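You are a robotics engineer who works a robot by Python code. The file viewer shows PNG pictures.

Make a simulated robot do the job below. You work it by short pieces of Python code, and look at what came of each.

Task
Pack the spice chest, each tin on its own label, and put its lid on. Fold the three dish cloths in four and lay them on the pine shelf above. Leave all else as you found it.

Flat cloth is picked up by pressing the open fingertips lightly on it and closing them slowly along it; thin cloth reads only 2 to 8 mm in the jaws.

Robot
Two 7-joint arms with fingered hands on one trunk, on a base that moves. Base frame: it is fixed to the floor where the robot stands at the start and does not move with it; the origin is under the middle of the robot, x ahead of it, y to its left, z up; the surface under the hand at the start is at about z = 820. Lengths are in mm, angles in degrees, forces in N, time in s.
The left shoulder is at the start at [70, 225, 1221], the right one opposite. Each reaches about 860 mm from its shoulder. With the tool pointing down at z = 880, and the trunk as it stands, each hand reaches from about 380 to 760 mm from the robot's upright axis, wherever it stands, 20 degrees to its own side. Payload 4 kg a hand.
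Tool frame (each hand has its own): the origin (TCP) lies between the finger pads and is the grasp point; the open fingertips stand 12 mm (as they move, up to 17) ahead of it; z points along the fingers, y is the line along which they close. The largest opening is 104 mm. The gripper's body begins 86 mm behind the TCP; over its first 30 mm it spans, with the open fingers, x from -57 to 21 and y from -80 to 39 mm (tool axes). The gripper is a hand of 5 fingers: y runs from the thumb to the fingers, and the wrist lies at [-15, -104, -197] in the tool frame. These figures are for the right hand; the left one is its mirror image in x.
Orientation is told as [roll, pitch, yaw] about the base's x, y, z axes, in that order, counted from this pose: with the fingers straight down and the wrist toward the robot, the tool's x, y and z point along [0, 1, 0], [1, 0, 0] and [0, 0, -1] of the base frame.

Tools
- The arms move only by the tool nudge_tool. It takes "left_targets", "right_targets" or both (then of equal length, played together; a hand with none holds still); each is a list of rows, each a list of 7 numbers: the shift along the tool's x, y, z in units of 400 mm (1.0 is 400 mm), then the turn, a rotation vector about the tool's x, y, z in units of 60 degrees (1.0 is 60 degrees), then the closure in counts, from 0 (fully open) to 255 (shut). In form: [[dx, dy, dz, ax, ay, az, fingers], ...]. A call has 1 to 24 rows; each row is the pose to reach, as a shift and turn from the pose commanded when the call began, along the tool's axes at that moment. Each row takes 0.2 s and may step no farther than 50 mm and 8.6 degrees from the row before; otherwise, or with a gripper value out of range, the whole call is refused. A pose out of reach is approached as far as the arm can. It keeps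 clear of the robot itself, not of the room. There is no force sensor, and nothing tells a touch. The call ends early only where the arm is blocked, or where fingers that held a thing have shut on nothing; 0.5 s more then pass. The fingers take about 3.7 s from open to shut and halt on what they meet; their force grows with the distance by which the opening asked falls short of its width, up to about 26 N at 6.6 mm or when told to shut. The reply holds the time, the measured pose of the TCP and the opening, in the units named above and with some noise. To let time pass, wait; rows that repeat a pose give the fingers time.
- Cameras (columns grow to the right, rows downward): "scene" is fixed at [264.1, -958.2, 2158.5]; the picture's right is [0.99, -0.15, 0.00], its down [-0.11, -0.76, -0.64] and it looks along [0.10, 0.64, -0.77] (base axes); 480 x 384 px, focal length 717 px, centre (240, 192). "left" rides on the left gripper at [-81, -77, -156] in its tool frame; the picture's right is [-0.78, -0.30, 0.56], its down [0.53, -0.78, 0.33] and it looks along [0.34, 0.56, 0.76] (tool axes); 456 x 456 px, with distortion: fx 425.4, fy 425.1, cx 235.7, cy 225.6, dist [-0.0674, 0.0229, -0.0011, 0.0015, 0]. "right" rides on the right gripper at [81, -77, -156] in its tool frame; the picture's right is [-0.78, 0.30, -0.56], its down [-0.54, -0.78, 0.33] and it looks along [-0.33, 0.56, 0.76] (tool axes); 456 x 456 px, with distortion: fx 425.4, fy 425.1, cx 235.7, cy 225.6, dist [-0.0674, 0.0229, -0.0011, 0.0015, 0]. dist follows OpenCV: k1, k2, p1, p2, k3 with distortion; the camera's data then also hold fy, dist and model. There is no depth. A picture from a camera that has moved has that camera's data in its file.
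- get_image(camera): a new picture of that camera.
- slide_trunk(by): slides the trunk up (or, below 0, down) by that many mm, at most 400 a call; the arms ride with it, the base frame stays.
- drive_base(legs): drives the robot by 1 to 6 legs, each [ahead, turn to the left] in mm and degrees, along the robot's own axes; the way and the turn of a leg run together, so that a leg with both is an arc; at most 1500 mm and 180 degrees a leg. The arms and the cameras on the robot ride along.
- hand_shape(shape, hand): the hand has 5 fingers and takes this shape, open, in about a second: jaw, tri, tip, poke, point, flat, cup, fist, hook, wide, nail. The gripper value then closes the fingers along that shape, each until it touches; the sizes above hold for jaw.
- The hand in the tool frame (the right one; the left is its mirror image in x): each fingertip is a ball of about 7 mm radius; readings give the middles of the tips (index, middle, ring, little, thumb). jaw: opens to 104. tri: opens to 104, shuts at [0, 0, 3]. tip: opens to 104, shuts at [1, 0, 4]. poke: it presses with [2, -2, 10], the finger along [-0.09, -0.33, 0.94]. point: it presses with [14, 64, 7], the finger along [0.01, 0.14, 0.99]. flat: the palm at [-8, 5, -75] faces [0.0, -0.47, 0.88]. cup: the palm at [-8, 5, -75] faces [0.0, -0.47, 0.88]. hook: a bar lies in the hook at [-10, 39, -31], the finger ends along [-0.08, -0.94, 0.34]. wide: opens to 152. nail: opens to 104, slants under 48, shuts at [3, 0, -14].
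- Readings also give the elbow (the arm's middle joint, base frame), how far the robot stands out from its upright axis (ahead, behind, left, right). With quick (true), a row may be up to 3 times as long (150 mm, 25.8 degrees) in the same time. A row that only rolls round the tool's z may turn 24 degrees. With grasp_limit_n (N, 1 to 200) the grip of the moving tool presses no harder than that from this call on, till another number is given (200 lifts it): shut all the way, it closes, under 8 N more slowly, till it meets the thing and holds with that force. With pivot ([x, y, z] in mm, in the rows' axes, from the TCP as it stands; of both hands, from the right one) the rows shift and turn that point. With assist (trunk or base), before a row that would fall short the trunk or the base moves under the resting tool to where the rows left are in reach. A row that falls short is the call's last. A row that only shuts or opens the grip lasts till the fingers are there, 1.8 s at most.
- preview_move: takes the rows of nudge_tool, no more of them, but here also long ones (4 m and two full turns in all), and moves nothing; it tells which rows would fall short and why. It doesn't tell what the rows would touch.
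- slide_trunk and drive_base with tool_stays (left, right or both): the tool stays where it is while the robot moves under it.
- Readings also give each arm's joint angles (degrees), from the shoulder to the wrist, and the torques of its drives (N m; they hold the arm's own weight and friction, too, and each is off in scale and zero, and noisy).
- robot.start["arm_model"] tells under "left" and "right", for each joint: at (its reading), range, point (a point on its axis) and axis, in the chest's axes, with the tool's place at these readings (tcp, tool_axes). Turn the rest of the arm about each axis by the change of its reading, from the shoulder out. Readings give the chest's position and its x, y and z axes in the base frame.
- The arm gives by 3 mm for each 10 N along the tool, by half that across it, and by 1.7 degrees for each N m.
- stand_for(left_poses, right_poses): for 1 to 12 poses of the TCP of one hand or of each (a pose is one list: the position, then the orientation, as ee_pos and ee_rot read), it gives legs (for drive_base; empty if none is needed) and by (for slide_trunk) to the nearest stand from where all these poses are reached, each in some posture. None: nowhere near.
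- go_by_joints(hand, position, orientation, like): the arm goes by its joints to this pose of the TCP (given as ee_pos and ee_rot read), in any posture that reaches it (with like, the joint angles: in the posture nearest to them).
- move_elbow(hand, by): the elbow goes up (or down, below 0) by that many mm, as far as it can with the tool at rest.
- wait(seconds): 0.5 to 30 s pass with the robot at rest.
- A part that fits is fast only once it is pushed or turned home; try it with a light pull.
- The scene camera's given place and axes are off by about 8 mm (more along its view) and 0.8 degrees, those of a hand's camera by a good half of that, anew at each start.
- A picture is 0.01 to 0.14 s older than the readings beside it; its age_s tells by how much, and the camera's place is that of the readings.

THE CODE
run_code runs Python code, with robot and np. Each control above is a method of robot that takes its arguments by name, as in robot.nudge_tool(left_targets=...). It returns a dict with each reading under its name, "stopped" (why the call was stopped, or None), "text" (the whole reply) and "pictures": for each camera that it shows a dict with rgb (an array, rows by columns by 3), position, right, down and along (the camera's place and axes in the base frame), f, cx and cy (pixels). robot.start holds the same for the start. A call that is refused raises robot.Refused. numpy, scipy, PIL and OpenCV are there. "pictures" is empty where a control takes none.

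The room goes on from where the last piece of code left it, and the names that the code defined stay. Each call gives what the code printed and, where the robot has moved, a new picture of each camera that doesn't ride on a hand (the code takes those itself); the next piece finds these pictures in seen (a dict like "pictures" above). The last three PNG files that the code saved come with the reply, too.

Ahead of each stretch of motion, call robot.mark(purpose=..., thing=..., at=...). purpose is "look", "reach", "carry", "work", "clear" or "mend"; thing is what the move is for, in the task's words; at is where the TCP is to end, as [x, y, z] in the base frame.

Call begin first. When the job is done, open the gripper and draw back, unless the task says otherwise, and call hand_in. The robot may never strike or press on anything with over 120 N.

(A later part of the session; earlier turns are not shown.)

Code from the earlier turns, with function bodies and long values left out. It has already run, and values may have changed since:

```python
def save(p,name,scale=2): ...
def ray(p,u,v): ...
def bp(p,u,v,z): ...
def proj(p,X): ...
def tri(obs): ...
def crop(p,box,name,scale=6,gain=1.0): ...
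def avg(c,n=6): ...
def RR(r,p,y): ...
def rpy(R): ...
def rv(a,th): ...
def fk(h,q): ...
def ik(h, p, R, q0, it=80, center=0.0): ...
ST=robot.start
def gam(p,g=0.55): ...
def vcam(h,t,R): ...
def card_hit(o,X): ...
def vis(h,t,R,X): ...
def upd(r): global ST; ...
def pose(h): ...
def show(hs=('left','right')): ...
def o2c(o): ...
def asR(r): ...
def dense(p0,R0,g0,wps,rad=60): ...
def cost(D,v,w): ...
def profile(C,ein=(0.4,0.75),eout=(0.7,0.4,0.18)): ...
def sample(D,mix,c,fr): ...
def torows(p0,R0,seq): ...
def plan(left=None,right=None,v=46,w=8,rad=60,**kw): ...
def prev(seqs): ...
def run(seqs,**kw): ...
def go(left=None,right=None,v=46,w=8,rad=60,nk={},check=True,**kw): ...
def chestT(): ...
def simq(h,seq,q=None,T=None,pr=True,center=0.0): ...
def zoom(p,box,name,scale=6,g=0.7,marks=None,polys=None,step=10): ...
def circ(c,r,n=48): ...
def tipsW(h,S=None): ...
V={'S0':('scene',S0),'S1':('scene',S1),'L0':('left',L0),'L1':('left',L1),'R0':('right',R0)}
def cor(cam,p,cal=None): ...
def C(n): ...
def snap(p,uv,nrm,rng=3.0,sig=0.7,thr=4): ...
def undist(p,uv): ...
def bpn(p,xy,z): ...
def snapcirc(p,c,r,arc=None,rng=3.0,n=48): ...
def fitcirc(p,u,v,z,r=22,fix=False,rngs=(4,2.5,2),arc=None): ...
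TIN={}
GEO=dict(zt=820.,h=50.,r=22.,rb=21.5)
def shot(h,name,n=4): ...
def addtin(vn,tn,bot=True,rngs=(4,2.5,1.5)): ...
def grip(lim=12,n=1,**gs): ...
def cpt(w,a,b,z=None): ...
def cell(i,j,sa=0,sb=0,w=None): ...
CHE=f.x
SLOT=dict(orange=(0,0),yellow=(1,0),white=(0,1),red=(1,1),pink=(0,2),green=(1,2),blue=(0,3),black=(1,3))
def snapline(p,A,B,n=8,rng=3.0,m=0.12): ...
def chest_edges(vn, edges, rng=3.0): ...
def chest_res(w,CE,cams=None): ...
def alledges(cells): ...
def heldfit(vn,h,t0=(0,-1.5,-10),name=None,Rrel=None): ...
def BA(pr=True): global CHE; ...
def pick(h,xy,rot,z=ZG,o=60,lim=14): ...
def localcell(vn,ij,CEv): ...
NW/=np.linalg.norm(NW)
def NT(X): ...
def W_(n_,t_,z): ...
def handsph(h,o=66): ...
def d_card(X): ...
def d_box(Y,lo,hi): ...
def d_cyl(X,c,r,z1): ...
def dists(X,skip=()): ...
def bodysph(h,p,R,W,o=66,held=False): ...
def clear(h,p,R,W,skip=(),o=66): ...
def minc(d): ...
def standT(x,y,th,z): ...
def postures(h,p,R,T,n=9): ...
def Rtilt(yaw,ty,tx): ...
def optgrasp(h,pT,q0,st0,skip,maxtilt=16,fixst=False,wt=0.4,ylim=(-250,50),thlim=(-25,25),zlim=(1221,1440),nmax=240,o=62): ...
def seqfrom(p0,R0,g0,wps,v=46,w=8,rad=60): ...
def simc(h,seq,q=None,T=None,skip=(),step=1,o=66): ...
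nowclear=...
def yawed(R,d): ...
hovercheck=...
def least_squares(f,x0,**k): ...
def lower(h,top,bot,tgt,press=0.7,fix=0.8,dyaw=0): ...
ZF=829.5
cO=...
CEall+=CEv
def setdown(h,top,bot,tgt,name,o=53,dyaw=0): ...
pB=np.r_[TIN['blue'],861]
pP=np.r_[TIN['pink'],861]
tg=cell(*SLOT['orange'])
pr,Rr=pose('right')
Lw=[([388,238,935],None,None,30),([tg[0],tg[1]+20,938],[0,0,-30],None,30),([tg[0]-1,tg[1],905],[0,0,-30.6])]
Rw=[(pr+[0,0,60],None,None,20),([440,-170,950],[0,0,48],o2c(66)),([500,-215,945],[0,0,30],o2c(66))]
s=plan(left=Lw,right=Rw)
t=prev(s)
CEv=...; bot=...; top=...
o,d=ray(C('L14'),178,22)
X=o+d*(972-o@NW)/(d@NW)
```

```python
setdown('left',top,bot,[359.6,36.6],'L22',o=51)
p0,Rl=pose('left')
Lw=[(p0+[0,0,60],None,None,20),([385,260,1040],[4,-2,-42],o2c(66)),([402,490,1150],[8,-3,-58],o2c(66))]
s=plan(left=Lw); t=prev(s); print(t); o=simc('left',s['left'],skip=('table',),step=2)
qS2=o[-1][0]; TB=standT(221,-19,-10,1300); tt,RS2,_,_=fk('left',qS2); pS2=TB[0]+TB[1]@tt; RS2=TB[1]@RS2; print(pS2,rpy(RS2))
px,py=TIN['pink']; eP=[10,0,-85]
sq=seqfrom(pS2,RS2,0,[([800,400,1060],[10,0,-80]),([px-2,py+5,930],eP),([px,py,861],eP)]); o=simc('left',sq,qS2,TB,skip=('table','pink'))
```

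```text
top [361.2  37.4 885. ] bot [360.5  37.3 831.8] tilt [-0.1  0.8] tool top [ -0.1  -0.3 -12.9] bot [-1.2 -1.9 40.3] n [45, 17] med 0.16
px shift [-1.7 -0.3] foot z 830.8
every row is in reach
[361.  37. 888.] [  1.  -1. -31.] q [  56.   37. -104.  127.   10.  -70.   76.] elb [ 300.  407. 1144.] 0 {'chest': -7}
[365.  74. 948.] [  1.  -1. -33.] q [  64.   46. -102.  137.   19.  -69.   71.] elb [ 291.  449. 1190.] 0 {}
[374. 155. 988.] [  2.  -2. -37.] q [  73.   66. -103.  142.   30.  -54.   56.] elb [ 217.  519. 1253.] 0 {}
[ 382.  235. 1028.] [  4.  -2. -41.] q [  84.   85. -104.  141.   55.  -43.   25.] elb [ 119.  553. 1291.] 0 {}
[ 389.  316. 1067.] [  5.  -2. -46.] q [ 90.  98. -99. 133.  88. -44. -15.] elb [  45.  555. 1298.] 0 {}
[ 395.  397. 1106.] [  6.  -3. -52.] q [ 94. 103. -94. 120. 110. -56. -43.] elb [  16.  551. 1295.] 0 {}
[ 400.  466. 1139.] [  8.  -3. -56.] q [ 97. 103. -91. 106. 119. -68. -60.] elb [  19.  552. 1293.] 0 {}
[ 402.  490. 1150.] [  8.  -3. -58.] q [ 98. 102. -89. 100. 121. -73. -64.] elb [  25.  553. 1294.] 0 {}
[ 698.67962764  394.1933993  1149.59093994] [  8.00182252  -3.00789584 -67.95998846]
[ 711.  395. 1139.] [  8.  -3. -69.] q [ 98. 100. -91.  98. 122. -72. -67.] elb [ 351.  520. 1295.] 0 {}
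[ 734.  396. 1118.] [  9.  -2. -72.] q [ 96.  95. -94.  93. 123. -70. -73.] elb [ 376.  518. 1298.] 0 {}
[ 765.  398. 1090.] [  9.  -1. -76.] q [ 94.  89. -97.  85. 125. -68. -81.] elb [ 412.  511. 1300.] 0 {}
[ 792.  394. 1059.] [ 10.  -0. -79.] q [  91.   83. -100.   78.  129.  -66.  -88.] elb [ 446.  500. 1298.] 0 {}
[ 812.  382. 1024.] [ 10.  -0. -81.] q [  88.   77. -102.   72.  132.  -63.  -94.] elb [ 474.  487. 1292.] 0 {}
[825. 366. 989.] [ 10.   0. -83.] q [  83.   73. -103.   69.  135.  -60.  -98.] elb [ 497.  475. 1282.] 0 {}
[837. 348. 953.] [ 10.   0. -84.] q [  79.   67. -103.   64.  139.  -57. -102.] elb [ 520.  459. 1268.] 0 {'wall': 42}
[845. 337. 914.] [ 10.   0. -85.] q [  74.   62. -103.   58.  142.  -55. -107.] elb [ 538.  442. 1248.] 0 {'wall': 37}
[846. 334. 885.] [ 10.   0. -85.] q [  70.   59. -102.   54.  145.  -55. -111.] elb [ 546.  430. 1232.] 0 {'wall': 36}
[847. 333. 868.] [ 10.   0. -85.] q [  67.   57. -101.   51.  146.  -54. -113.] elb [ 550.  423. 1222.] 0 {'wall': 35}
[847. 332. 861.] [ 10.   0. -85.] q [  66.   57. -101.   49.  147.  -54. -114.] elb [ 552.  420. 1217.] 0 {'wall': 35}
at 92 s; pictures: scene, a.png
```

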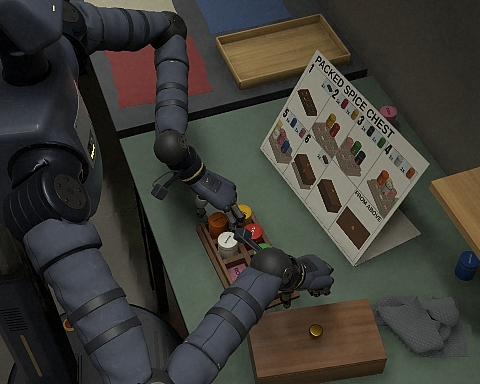

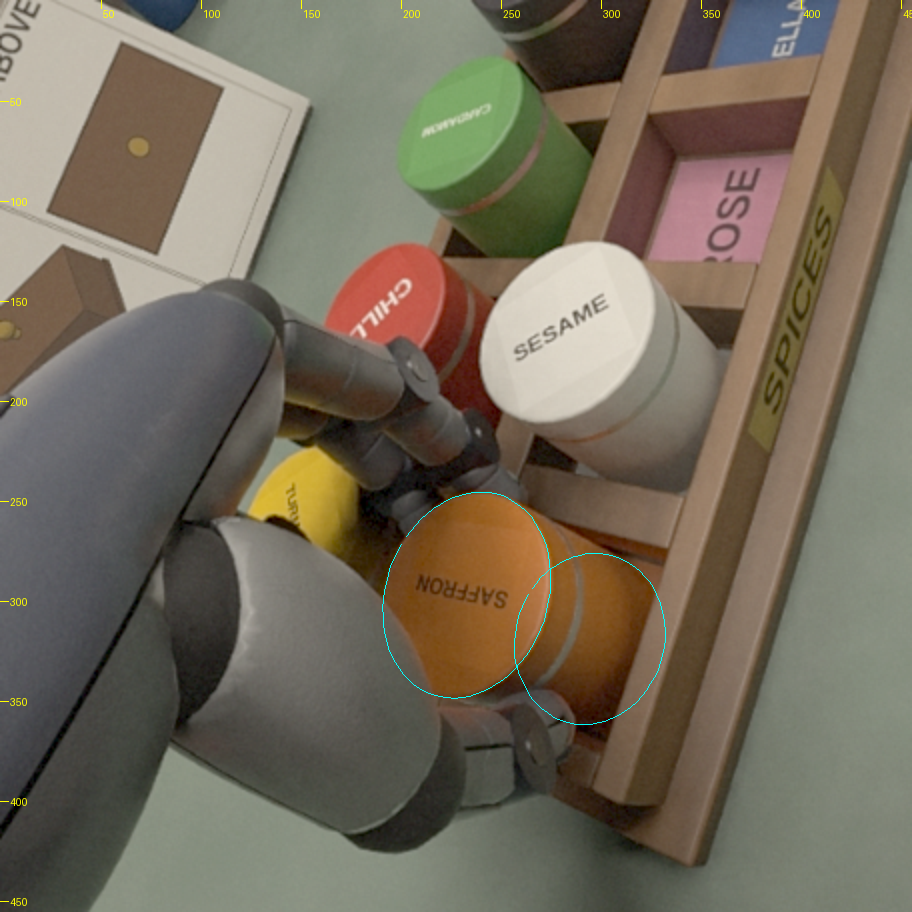

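```python
ZF=830.5
robot.mark(purpose='reach',thing='pink tin (rose) and blue tin (nigella)',at=[699,394,1150])
run(s)
upd(robot.drive_base(legs=[[218,-10]])); show()
bx,by=TIN['blue']; eB=[12,-4,18]
Rw=[([745,-235,915],[12,-14,20]),([850,-160,900],[12,-10,18]),([bx-1,by,895],eB)]
Lw=[([800,400,1060],[10,0,-80]),([px-2,py+5,935],eP),([px-1,py,903],eP)]
s=plan(left=Lw,right=Rw); t=prev(s); print(t); o=simc('left',s['left'],skip=('pink','table'),step=3); o=simc('right',s['right'],skip=('blue','table'),step=1)
sq=seqfrom([bx-1,by,895],eB,0,[([bx,by,861],eB)]); o=simc('right',sq,o[-1][0],skip=('blue','table'),step=3)
```

```text
left [693.8, 394.4, 1150.3] [8.0, -2.8, -68.1] open 64.1 q [97, 102, -88, 100, 121, -73, -64] elb [335.0, 522.0, 1295.0]
right [666.8, -316.3, 944.3] [0.2, 0.1, 19.8] open 66.1 q [39, 59, -57, 114, 50, -53, 23] elb [320.0, -543.0, 1162.0]
base [210.6, -18.3, -9.9] chest [214.3, -17.8, 1299.3] t 97.6
every row is in reach
[ 707.  395. 1139.] [  8.  -2. -70.] q [ 96.  99. -89.  98. 122. -72. -67.] elb [ 347.  521. 1296.] 0 {}
[ 791.  394. 1060.] [ 10.  -0. -79.] q [ 90.  82. -98.  77. 128. -67. -88.] elb [ 444.  499. 1297.] 0 {}
[838. 347. 954.] [ 10.   0. -84.] q [  78.   66. -100.   62.  137.  -58. -102.] elb [ 519.  455. 1263.] 0 {'wall': 41}
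[846. 332. 903.] [ 10.   0. -85.] q [  71.   60. -100.   55.  141.  -56. -107.] elb [ 539.  434. 1237.] 0 {'wall': 36}
[ 677. -306.  940.] [ 2. -2. 20.] q [ 39.  57. -57. 112.  49. -51.  23.] elb [ 324. -538. 1155.] 0 {'lid': 38}
[ 697. -285.  933.] [ 5. -5. 20.] q [ 38.  54. -57. 108.  49. -46.  22.] elb [ 334. -527. 1141.] 0 {'lid': 29}
[ 723. -259.  924.] [  8. -10.  20.] q [ 37.  49. -57. 103.  50. -40.  20.] elb [ 349. -511. 1123.] 0 {'rag': 34, 'lid': 31}
[ 751. -233.  916.] [ 11. -12.  20.] q [ 39.  43. -58.  97.  51. -37.  19.] elb [ 370. -490. 1108.] 0 {'rag': 25, 'lid': 48}
[ 781. -209.  910.] [ 12. -13.  19.] q [ 41.  37. -59.  90.  51. -37.  18.] elb [ 397. -465. 1099.] 0 {'rag': 18}
[ 812. -187.  905.] [ 12. -11.  19.] q [ 44.  30. -60.  82.  51. -38.  17.] elb [ 427. -436. 1096.] 0 {'rag': 15}
[ 844. -165.  901.] [ 12. -10.  18.] q [ 48.  23. -61.  73.  52. -38.  15.] elb [ 458. -404. 1099.] 0 {'shelf': 40, 'rag': 13}
[ 868. -154.  898.] [12. -7. 18.] q [ 52.  17. -62.  63.  56. -40.  11.] elb [ 484. -376. 1110.] 0 {'shelf': 34, 'rag': 19}
[ 882. -148.  896.] [12. -5. 18.] q [ 55.  13. -62.  55.  59. -41.   8.] elb [ 501. -356. 1120.] 0 {'shelf': 28, 'rag': 22}
[ 889. -146.  895.] [12. -4. 18.] q [ 56.  11. -62.  51.  60. -42.   6.] elb [ 508. -346. 1124.] 0 {'shelf': 26, 'rag': 24}
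[ 890. -146.  861.] [12. -4. 18.] q [ 55.   8. -62.  44.  63. -37.  -1.] elb [ 508. -328. 1116.] 0 {'rag': 12}
at 98 s; pictures: scene
```

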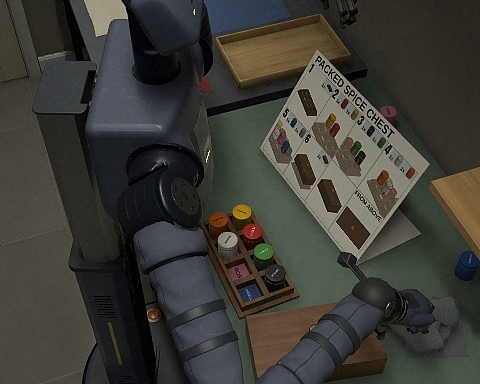

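```python
run(s); show(); print(nowclear('left',('pink','table')),nowclear('right',('blue','table')))
shot('left','L23'); shot('right','R10')
def seetin(vn,k,f_):
    p=C(vn); zt=GEO['zt']+GEO['h']; u,v=proj(p,[*TIN[k],zt])[0]; c,r,e,m=fitcirc(p,u,v,zt,r=GEO['r'],fix=True,rngs=(8,3,1.5)); print(k,c.round(1),len(e),round(m,2),(c[:2]-TIN[k]).round(1))
    zoom(V[vn][1],(0,0,456,456),f_,2,g=0.55,step=50,polys=[proj(p,circ(c,22))]); return c
cP=seetin('L23','pink','a.png'); cBl=seetin('R10','blue','b.png')
```

```text
left [846.3, 332.1, 902.6] [9.8, -0.2, -84.7] open 64.1 q [69, 60, -96, 55, 139, -57, -106] elb [537.0, 434.0, 1233.0]
right [889.3, -145.6, 895.0] [12.1, -3.9, 18.1] open 66.1 q [55, 11, -61, 51, 60, -42, 5] elb [508.0, -344.0, 1122.0]
base [210.6, -18.2, -9.9] chest [215.4, -17.9, 1300.0] t 100.0
{'card': 69, 'wall': 36} {'card': 63, 'wall': 58, 'shelf': 26, 'rag': 25}
pink [847.5 331.9 874.6] 46 0.15 [ 0.3 -0.4]
blue [ 891.7 -145.1  874.6] 46 0.17 [1.8 0.9]
at 100 s; pictures: scene, a.png, b.png
```

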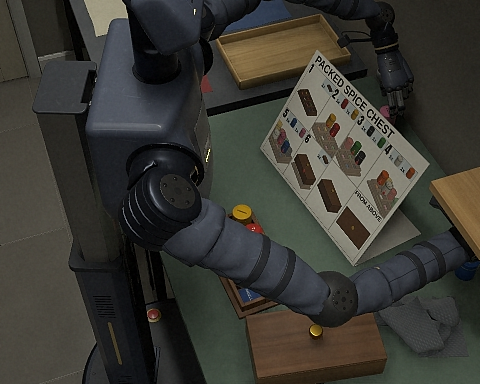

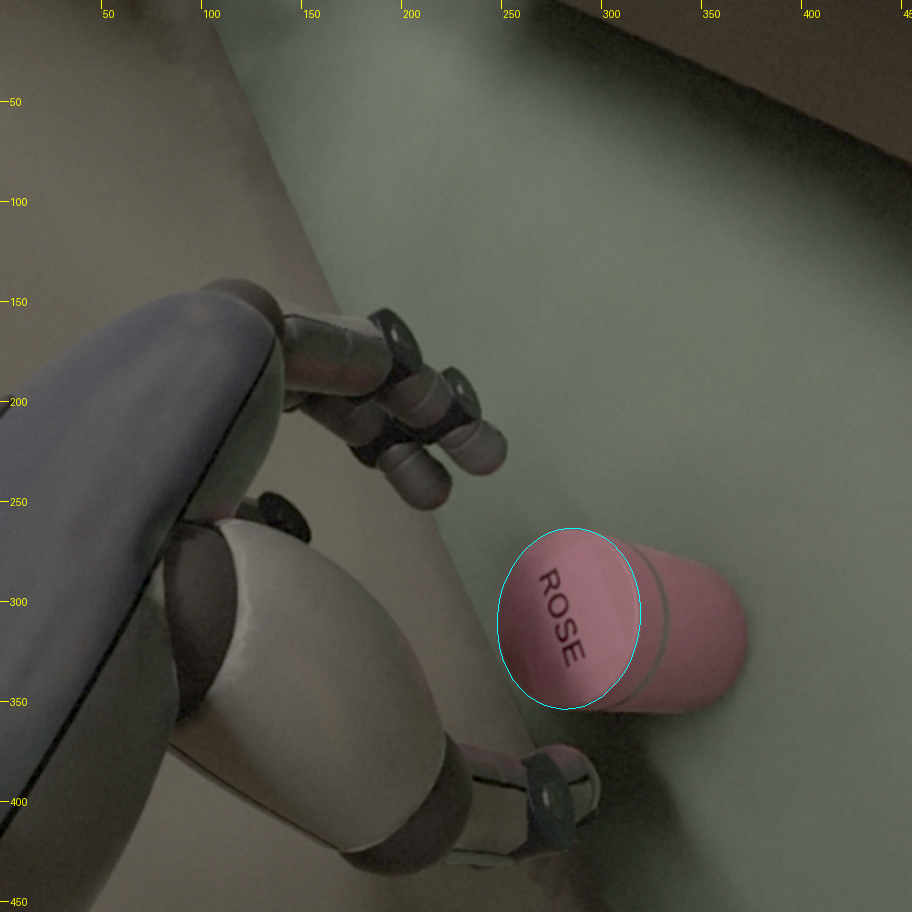

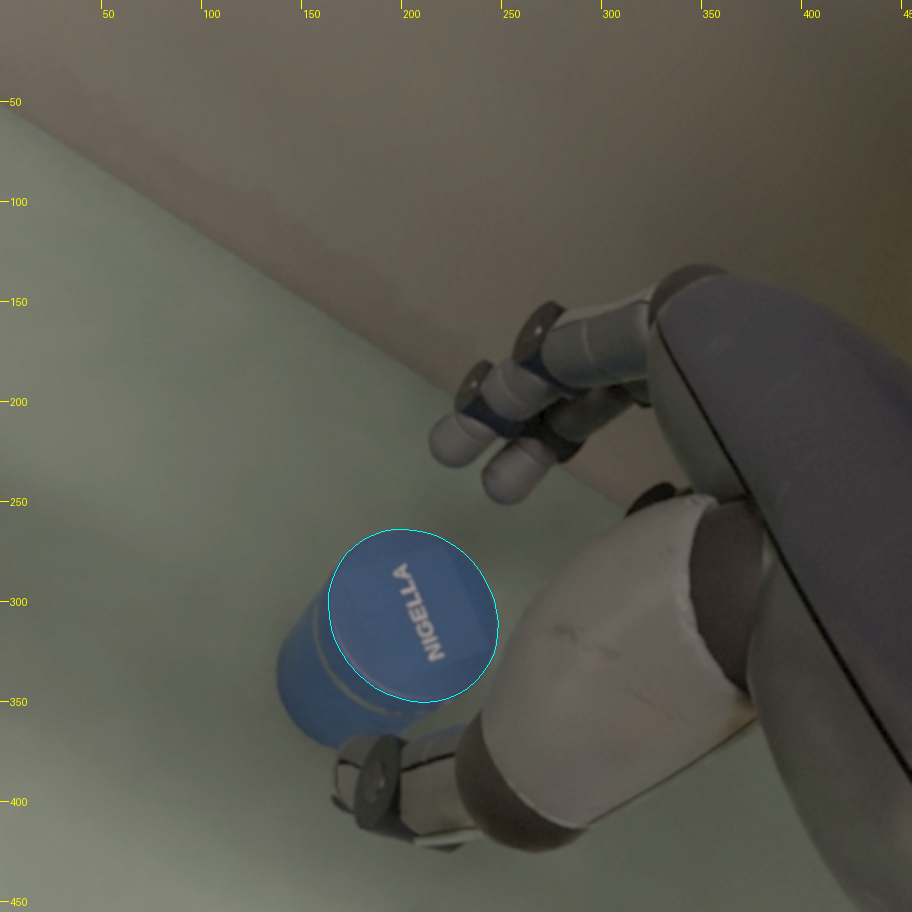

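```python
gP=np.r_[cP[:2],862.5]-RR(*eP)@[0,0,4]*[1,1,0]; gB=np.r_[cBl[:2]-[0.7,0.3],862.5]-RR(*eB)@[0,0,4]*[1,1,0]
go(left=[(gP,eP,o2c(60))],right=[(gB,eB,o2c(60))],v=25)
grip(14,left=255,right=255); show()
RP=pose('left')[1]; RB=pose('right')[1]
Lw=[(gP+[-1,3,55],None),([795,405,1060],yawed(RP,6)),([695,400,1180],yawed(RP,18))]
Rw=[(gB+[-2,0,27],None,None,15),([780,-150,903],yawed(RB,4)),([720,-175,935],yawed(RB,6)),([680,-300,975],yawed(RB,0))]
s=plan(left=Lw,right=Rw); t=prev(s); print(t); o=simc('left',s['left'],skip=('pink','table'),step=3); o=simc('right',s['right'],skip=('blue','table'),step=1)
```

```text
left [847.3, 332.3, 862.5] [9.9, 0.3, -85.2] open 35.3 q [63, 56, -93, 48, 140, -57, -112] elb [546.0, 417.0, 1207.0]
right [891.3, -147.2, 861.5] [12.1, -4.0, 18.1] open 34.4 q [54, 8, -60, 44, 62, -38, -2] elb [508.0, -327.0, 1115.0]
base [210.6, -18.2, -9.9] chest [215.3, -17.9, 1299.9] t 103.1
every row is in reach
[845. 337. 913.] [ 10.   0. -85.] q [  69.   62.  -94.   57.  137.  -58. -105.] elb [ 532.  440. 1237.] 0 {'wall': 37}
[ 805.  389. 1029.] [ 10.   0. -80.] q [ 82.  78. -94.  72. 129. -65. -92.] elb [ 465.  490. 1287.] 0 {}
[ 731.  402. 1136.] [ 10.   0. -72.] q [ 94.  95. -87.  93. 120. -72. -70.] elb [ 373.  519. 1300.] 0 {}
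[ 695.  400. 1180.] [ 10.   0. -67.] q [ 97. 101. -82. 101. 117. -77. -60.] elb [ 339.  522. 1297.] 0 {}
[ 890. -147.  878.] [12. -4. 18.] q [ 55.   9. -60.  48.  61. -40.   2.] elb [ 507. -336. 1117.] 0 {'shelf': 39, 'rag': 19}
[ 867. -147.  892.] [12. -4. 19.] q [ 53.  15. -61.  59.  57. -43.   9.] elb [ 493. -364. 1112.] 0 {'shelf': 31, 'rag': 22}
[ 827. -148.  897.] [12. -4. 20.] q [ 49.  21. -62.  73.  53. -45.  15.] elb [ 468. -396. 1103.] 0 {'shelf': 29, 'rag': 22}
[ 788. -151.  904.] [12. -4. 22.] q [ 46.  27. -62.  84.  51. -47.  20.] elb [ 443. -422. 1098.] 0 {'shelf': 38, 'rag': 25}
[ 752. -162.  918.] [12. -4. 23.] q [ 44.  33. -61.  94.  50. -50.  22.] elb [ 420. -449. 1101.] 0 {'shelf': 49, 'rag': 33}
[ 723. -182.  935.] [12. -4. 23.] q [ 43.  39. -60. 102.  51. -51.  24.] elb [ 396. -477. 1111.] 0 {'rag': 50, 'lid': 43}
[ 707. -217.  948.] [12. -4. 22.] q [ 42.  46. -58. 106.  54. -50.  23.] elb [ 372. -502. 1126.] 0 {'lid': 47}
[ 695. -253.  960.] [12. -4. 20.] q [ 41.  52. -56. 109.  58. -49.  22.] elb [ 349. -523. 1143.] 0 {}
[ 687. -279.  968.] [12. -4. 19.] q [ 40.  56. -55. 110.  61. -48.  21.] elb [ 332. -537. 1157.] 0 {}
[ 682. -293.  973.] [12. -4. 18.] q [ 40.  59. -54. 111.  63. -47.  20.] elb [ 322. -543. 1165.] 0 {}
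[ 680. -300.  975.] [12. -4. 18.] q [ 40.  60. -54. 111.  64. -47.  20.] elb [ 318. -546. 1169.] 0 {}
at 103 s; pictures: scene
```

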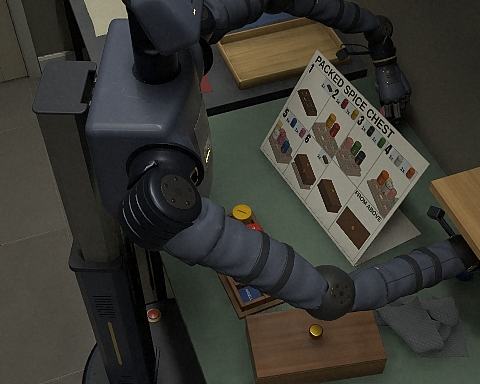

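```python
robot.mark(purpose='carry',thing='pink tin (rose) and blue tin (nigella)',at=[391,-79,873])
r=run(s)
assert not r['stopped'] and ST['left_opening']>28 and ST['right_opening']>28
upd(robot.drive_base(legs=[[-218,10]])); show()
shot('left','L24',2); t0P=RP.T@np.array([0,0,11.5]); top,bot,pl,e=heldfit('L24','left',t0=tuple(t0P))
tp,Rt=pose('left'); tg=cell(*SLOT['pink'])
Rp=yawed(Rt,-37-rpy(Rt)[2]); off=Rp@Rt.T@(tp-bot); ph=np.r_[tg[:2]-[1,0],862]+off; print(ph,rpy(Rp))
Lw=[([400,230,1070],yawed(Rp,-8)),(ph+[-2,12,55],Rp,None,35),(ph,Rp)]
pr,Rr=pose('right'); Rw=[([490,-310,990],yawed(Rr,-25))]
s=plan(left=Lw,right=Rw); t=prev(s); print(t); o=simc('left',s['left'],skip=('table',),step=3)
if 'every row' in t:
    run(s); show()
    top,bot,lc,CEv=hovercheck('left','L25','pink',alledges([(0,3)])+[(0,2,0,-1),(0,2,1,-1),(0,1,0,-1)],t0=tuple(Rt.T@(top-tp)),rng=7.5)
```

```text
left [397.4, 497.3, 1179.3] [10.0, 0.1, -57.5] open 35.0 q [97, 101, -82, 101, 118, -77, -60] elb [24.0, 555.0, 1297.0]
right [504.4, -194.3, 975.0] [12.0, -4.1, 28.0] open 33.9 q [40, 60, -55, 112, 64, -46, 20] elb [191.0, -501.0, 1171.0]
base [-2.0, 1.3, 0.1] chest [-1.0, 2.1, 1299.9] t 108.2
top [ 397.8  498.5 1191. ] bot [ 398.1  499.  1137.8] tilt [ 0.6 -0.4] tool top [  2.9  -0.8 -11.3] bot [-5.7 -1.  41.2] n [36, 31] med 0.2
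[390.4120063  -81.4221507  903.53597528] [ 10.    0.1 -37. ]
every row is in reach
[ 398.  449. 1159.] [ 10.   0. -55.] q [ 95. 102. -84. 112. 114. -69. -51.] elb [  19.  554. 1298.] 0 {}
[ 399.  322. 1107.] [ 10.   0. -49.] q [ 89.  96. -88. 133.  90. -53. -16.] elb [  56.  557. 1301.] 0 {}
[ 399.  194. 1057.] [ 10.   0. -44.] q [ 83.  73. -94. 142.  53. -57.  32.] elb [ 187.  536. 1284.] 0 {}
[ 394.   65. 1009.] [ 10.   0. -41.] q [ 75.  41. -97. 137.  33. -75.  59.] elb [ 322.  428. 1228.] 0 {}
[389. -61. 957.] [ 10.   0. -37.] q [ 67.  14. -99. 119.  26. -84.  69.] elb [ 368.  287. 1171.] 0 {}
[390. -81. 904.] [ 10.   0. -37.] q [  62.   10. -103.  110.   20.  -80.   70.] elb [ 358.  267. 1144.] 0 {'chest': 7}
left [389.7, -81.2, 904.1] [10.0, 0.1, -37.3] open 35.0 q [62, 11, -102, 110, 20, -80, 69] elb [356.0, 268.0, 1142.0]
right [489.6, -309.8, 990.1] [12.1, -4.1, 3.2] open 33.9 q [30, 77, -48, 118, 51, -41, 49] elb [122.0, -542.0, 1232.0]
base [-2.0, 1.3, 0.1] chest [-1.8, 2.1, 1299.9] t 112.1
top [389.4 -79.8 916.5] bot [389.8 -79.5 863.3] tilt [ 0.3 -0.4] tool top [  3.1  -1.1 -12. ] bot [-5.7 -0.9 40.4] n [41, 29] med 0.16
cell model [391.5 -79.6 851.1] local [389.2 -79.6 851.1] foot off [0.6 0.1]
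at 112 s; pictures: scene, a.png
```

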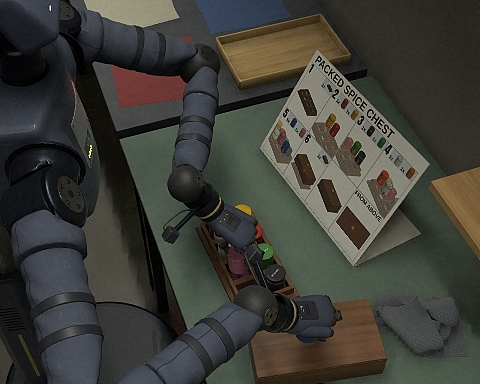

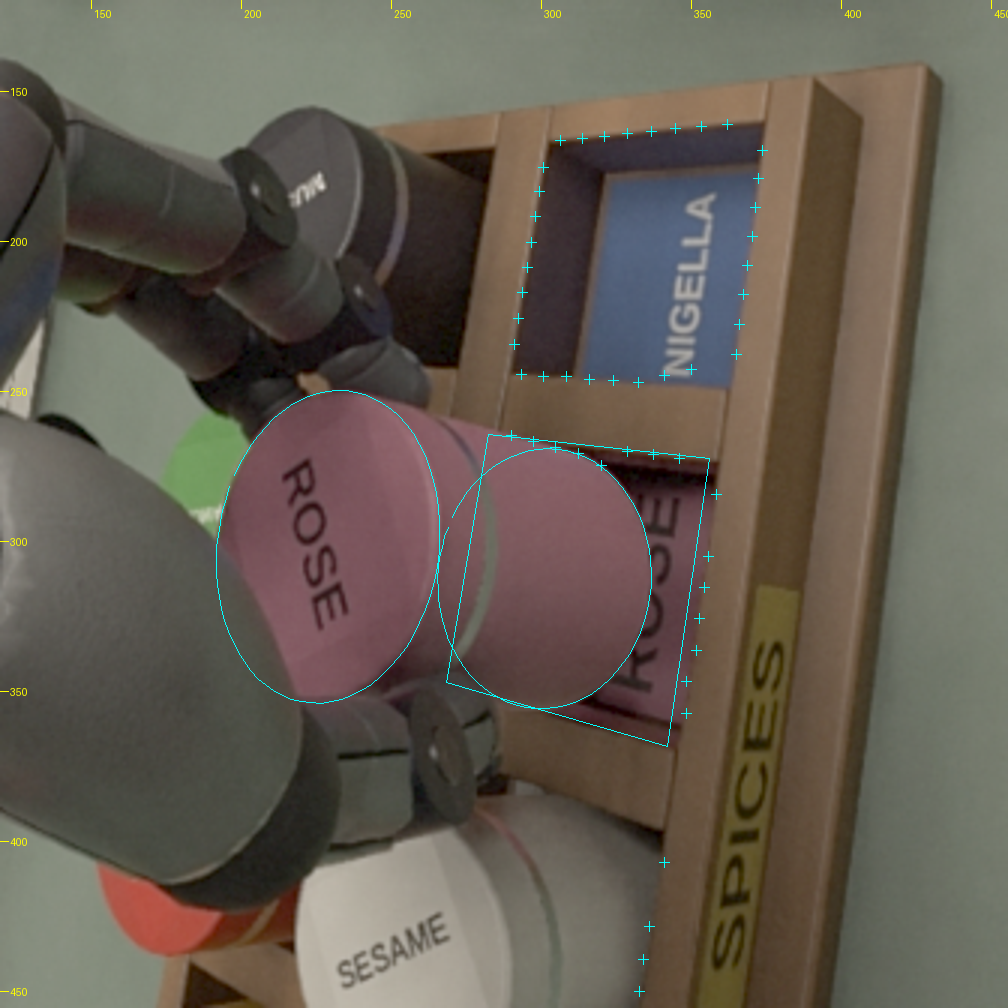

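```python
setdown('left',top,bot,[389.4,-79.6],'L26',o=51)
Gc=np.array([cpt(CHE,a,b,z) for a in (-72,72) for b in (-132,0,132) for z in (830,925)])
res=[]; rng=np.random.default_rng(1); T0=chestT(); qn=np.array(ST['left_joint angles'])
for k in range(20000):
    t=rng.uniform([280,200,930],[520,380,1100]); e_=rng.uniform([-30,-35,-110],[30,5,-40]); R=RR(*e_)
    if vis('left',t,R,Gc).all():
        c_=vcam('left',t,R); res.append((np.linalg.norm(c_['position']-[413,-43,860]),t,e_,c_['position']))
res.sort(key=lambda a:a[0]); print(len(res))
for d,t,e_,cp in res[:60:5]:
    q,ep,er,pts=ik('left',t-T0[0],RR(*e_),[85,85,-100,120,70,-50,0]); print(round(d),t.round(),e_.round(),cp.round(),q.round(),round(ep),minc(clear('left',t,RR(*e_),pts+T0[0],skip=('pink','blue'))))
```

```text
top [390.8 -80.2 884.6] bot [390.9 -79.7 831.4] tilt [ 0.5 -0.1] tool top [  3.8  -0.6 -12.1] bot [-4.9 -0.7 40.4] n [41, 22] med 0.24
px shift [-1.8 -0.3] foot z 831.2
1460
445 [488. 206. 962.] [ -9. -15. -96.] [ 444.  328. 1104.] [ 72.  50. -94.  77. 139. -68. -88.] 0 ('card', 65)
462 [465. 224. 973.] [-15. -14. -86.] [ 420.  338. 1121.] [ 73.  57. -95.  83. 141. -65. -79.] 0 ('card', 84)
464 [375. 217. 989.] [-23. -19. -53.] [ 286.  312. 1129.] [  71.   81. -104.  115.  149.  -31.  -71.] 0 ('chest', 140)
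466 [402. 235. 973.] [ -5. -20. -75.] [ 304.  342. 1099.] [  71.   77. -102.  108.  146.  -39.  -88.] 0 ('table', 127)
471 [358. 228. 985.] [ 11. -21. -79.] [ 228.  327. 1086.] [  77.   88. -113.  125.  145.  -23. -103.] 0 ('table', 138)
474 [326. 220. 977.] [-21. -31. -45.] [ 202.  317. 1086.] [ 105.   97. -147.  127.  164.  -22.  -96.] 16 ('table', 123)
478 [ 412.  207. 1036.] [ -2. -11. -83.] [ 326.  303. 1178.] [ 82.  73. -98. 114. 125. -47. -62.] 0 ('chest', 164)
480 [416. 229. 998.] [-19. -19. -72.] [ 351.  344. 1137.] [ 73.  71. -98. 100. 147. -52. -76.] 0 ('card', 140)
481 [ 341.  218. 1022.] [-10. -14. -54.] [ 231.  281. 1166.] [  79.   92. -106.  133.  109.  -25.  -35.] 0 ('chest', 170)
484 [ 387.  227. 1004.] [-15. -22. -70.] [ 305.  341. 1134.] [  74.   78. -102.  109.  149.  -44.  -80.] 0 ('chest', 156)
485 [ 383.  212. 1011.] [  12.  -30. -105.] [ 311.  371. 1091.] [  75.   75. -104.  106.  157.  -55. -118.] 0 ('table', 158)
486 [457. 257. 945.] [  11.  -30. -102.] [ 378.  413. 1026.] [  64.   63.  -96.   79.  161.  -65. -125.] 0 ('card', 79)
at 115 s; pictures: scene, a.png
```

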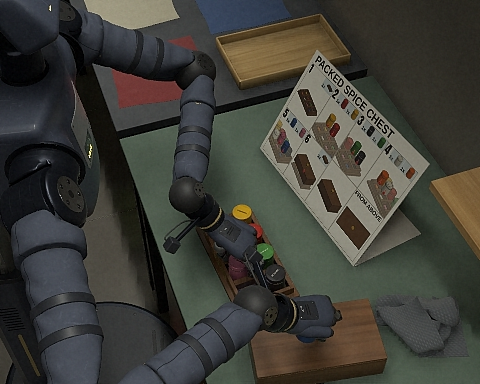

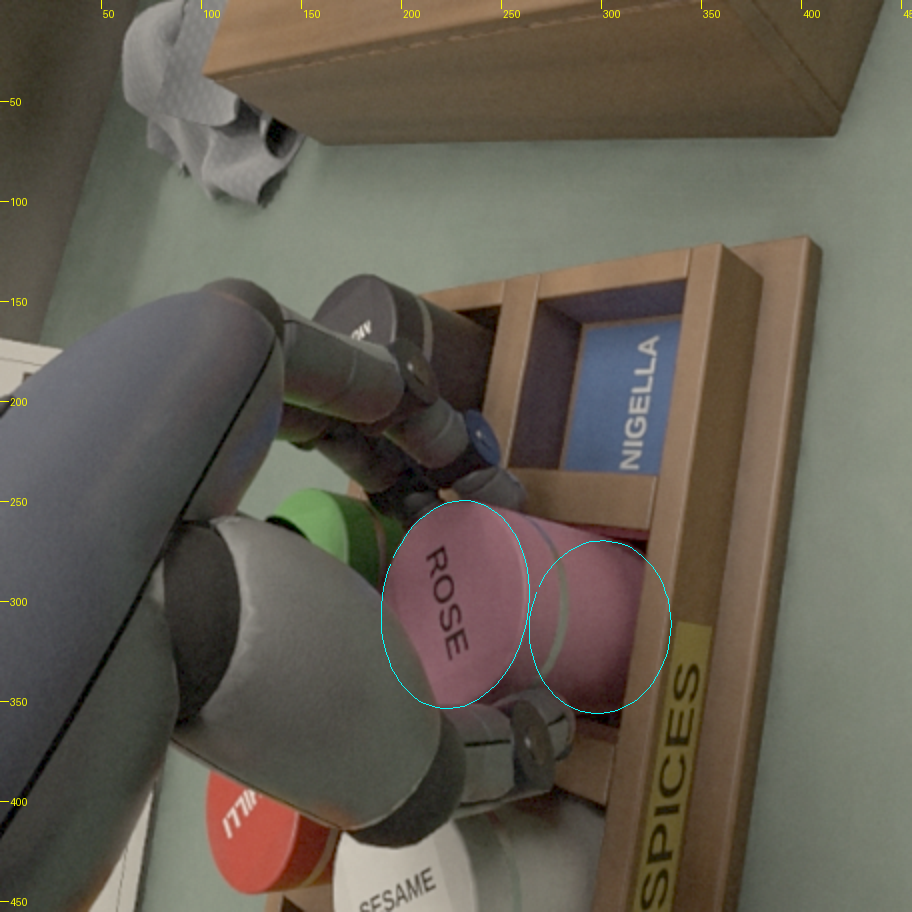

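```python
shot('right','R11',2); t0B=RB.T@np.array([0,0,12.5]); top,bot,pl,e=heldfit('R11','right',t0=tuple(t0B))
tp,Rt=pose('right'); tg=cell(*SLOT['blue']); t0B=Rt.T@(top-tp)
Rp=yawed(Rt,66-rpy(Rt)[2]); off=Rp@Rt.T@(tp-bot); ph=np.r_[tg[:2],862]+off; print(ph,rpy(Rp))
p0,Rl=pose('left')
Lw=[(p0+[0,0,65],None,None,20),([405,120,985],[0,-8,-62]),([410,215,1000],[-3,-14,-80])]
Rw=[([450,-240,985],yawed(Rp,-25)),(ph+[3,-8,55],Rp,None,35),(ph,Rp)]
s=plan(left=Lw,right=Rw); t=prev(s); print(t); o=simc('right',s['right'],skip=('table','blue'),step=3)
print([int(np.linalg.norm(a+Ra@[-81,-77,-156]-b-Rb@[81,-77,-156])) for (a,Ra,_),(b,Rb,_) in zip(s['left'],s['right'])])
if 'every row' in t:
    robot.mark(purpose='carry',thing='blue tin (nigella)',at=(ph-[0,0,31]).round().tolist())
    run(s); show()
    top,bot,lc,CEv=hovercheck('right','R12','blue',[(0,3,0,-1),(0,3,1,1),(0,2,0,-1),(0,1,0,-1),(0,2,1,-1)],t0=tuple(t0B),rng=6,box=(100,60,456,456))
    shot('left','L27'); zoom(V['L27'][1],(0,0,456,456),'b.png',2,step=50)
```

```text
top [ 487.5 -308.8 1002.8] bot [ 487.3 -308.5  949.6] tilt [0.3 0.3] tool top [  3.9  -1.1 -12.2] bot [-7.  -5.1 39.7] n [52, 21] med 0.17
[ 408.7059083  -136.32122425  902.58308463] [12.1 -4.1 66. ]
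every row is in reach
[ 473. -280.  988.] [12. -4. 19.] q [ 33.  77. -51. 117.  68. -37.  24.] elb [ 127. -541. 1231.] 0 {}
[ 448. -232.  982.] [12. -4. 42.] q [ 36.  72. -53. 115.  87. -42.  -7.] elb [ 147. -531. 1210.] 0 {}
[ 414. -151.  954.] [12. -4. 64.] q [ 39.  59. -58. 113.  89. -52. -23.] elb [ 191. -497. 1162.] 0 {}
[ 409. -136.  903.] [12. -4. 66.] q [ 35.  54. -61. 108.  86. -48. -28.] elb [ 194. -482. 1137.] 0 {'lid': 25, 'chest': 5}
[234, 213, 223, 262, 305, 348, 389, 427, 461, 489, 508, 517]
left [409.8, 216.1, 999.2] [-3.3, -14.2, -79.5] open 50.4 q [83, 74, -108, 112, 134, -40, -73] elb [177.0, 539.0, 1281.0]
right [409.3, -136.5, 902.1] [12.1, -3.9, 65.5] open 33.9 q [35, 54, -60, 108, 85, -48, -27] elb [193.0, -481.0, 1137.0]
base [-2.0, 1.3, 0.1] chest [-1.8, 2.3, 1300.0] t 118.4
top [ 408.1 -137.6  914.9] bot [ 406.8 -137.7  861.7] tilt [-0.1  1.4] tool top [  3.3  -0.7 -12.4] bot [-6.7 -4.9 39.7] n [54, 22] med 0.26
cell model [ 406.4 -137.7  851.1] local [ 407.  -138.2  851.1] foot off [-0.2  0.5]
at 118 s; pictures: scene, a.png, b.png
```

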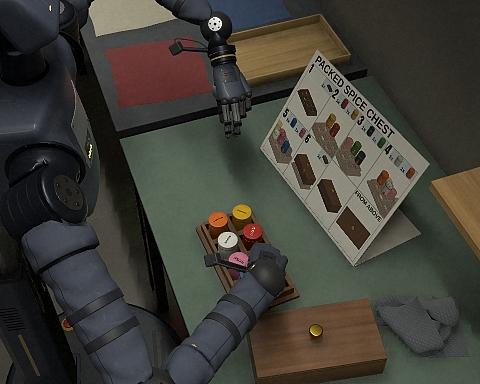

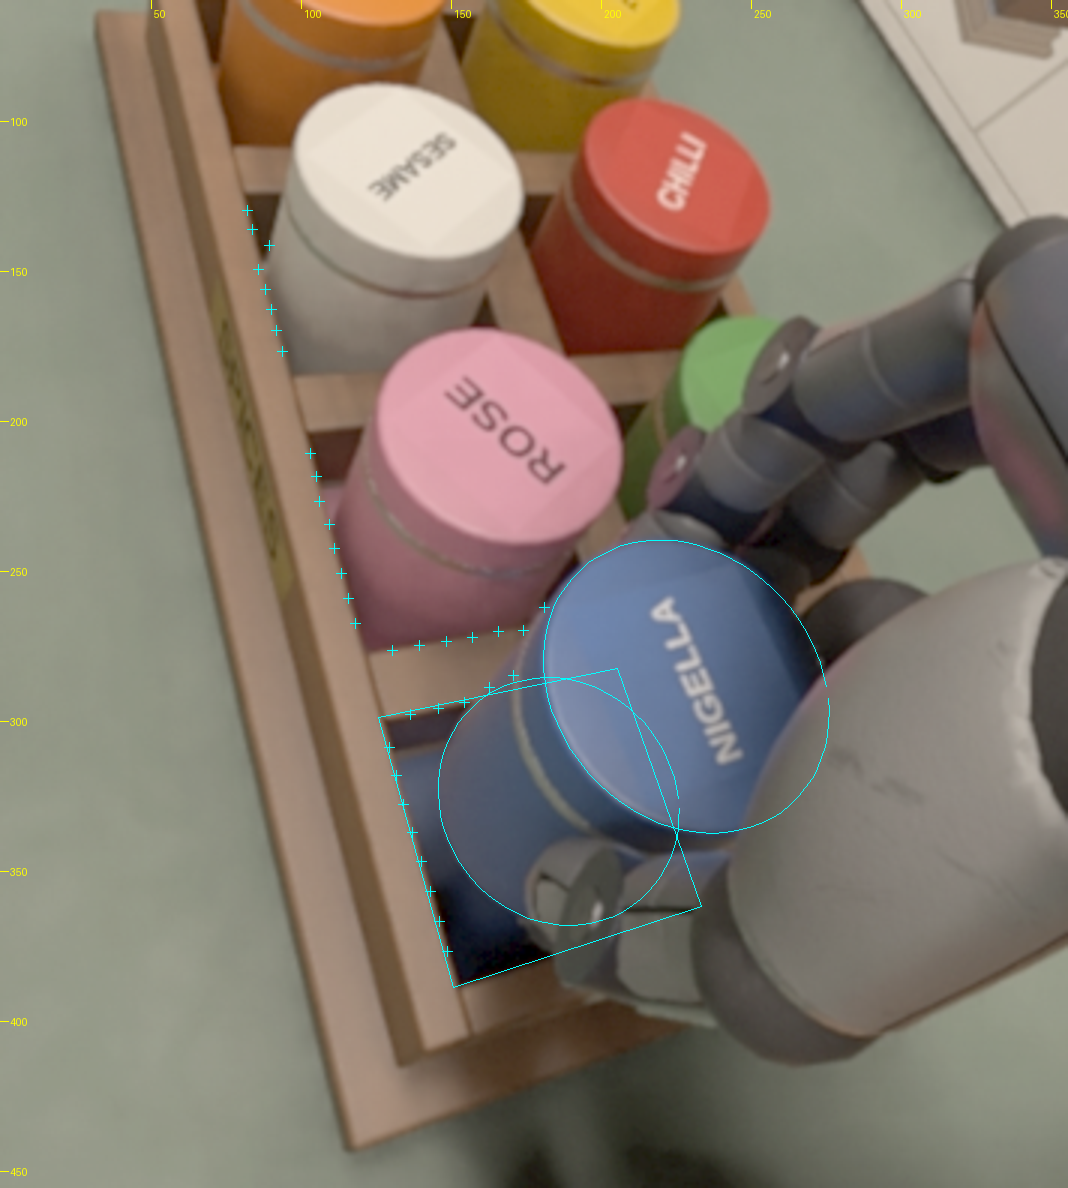

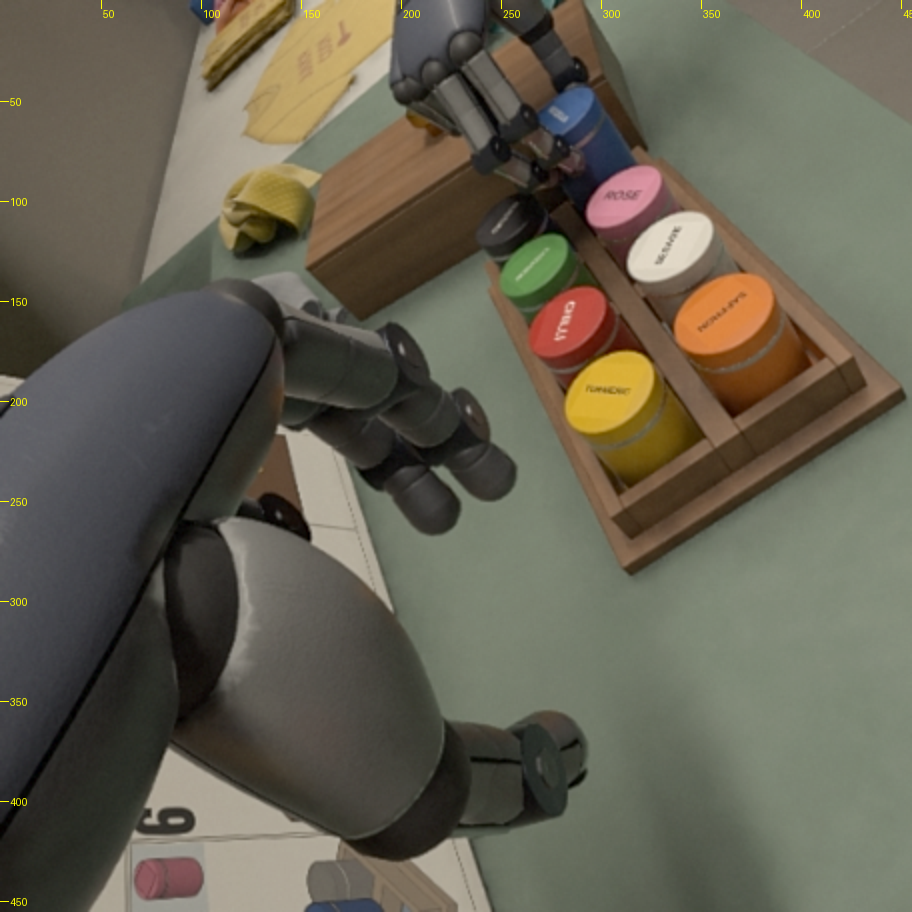

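```python
setdown('right',top,bot,[407.0,-138.1],'R13',o=51)
S7=avg('scene',8); V['S7']=('scene',S7)
zoom(S7,(235,285,400,384),'b.png',8,step=10); zoom(V['L27'][1],(140,0,456,300),'c.png',4,g=0.6,step=20)
```

```text
top [ 407.5 -136.9  884.1] bot [ 408.2 -135.7  830.9] tilt [ 1.2 -0.7] tool top [  3.1  -0.2 -12.2] bot [-7.4 -3.1 39.9] n [55, 11] med 0.33
px shift [ 0.6 -0.6] foot z 831.1
at 121 s; pictures: scene, a.png, b.png, c.png
```

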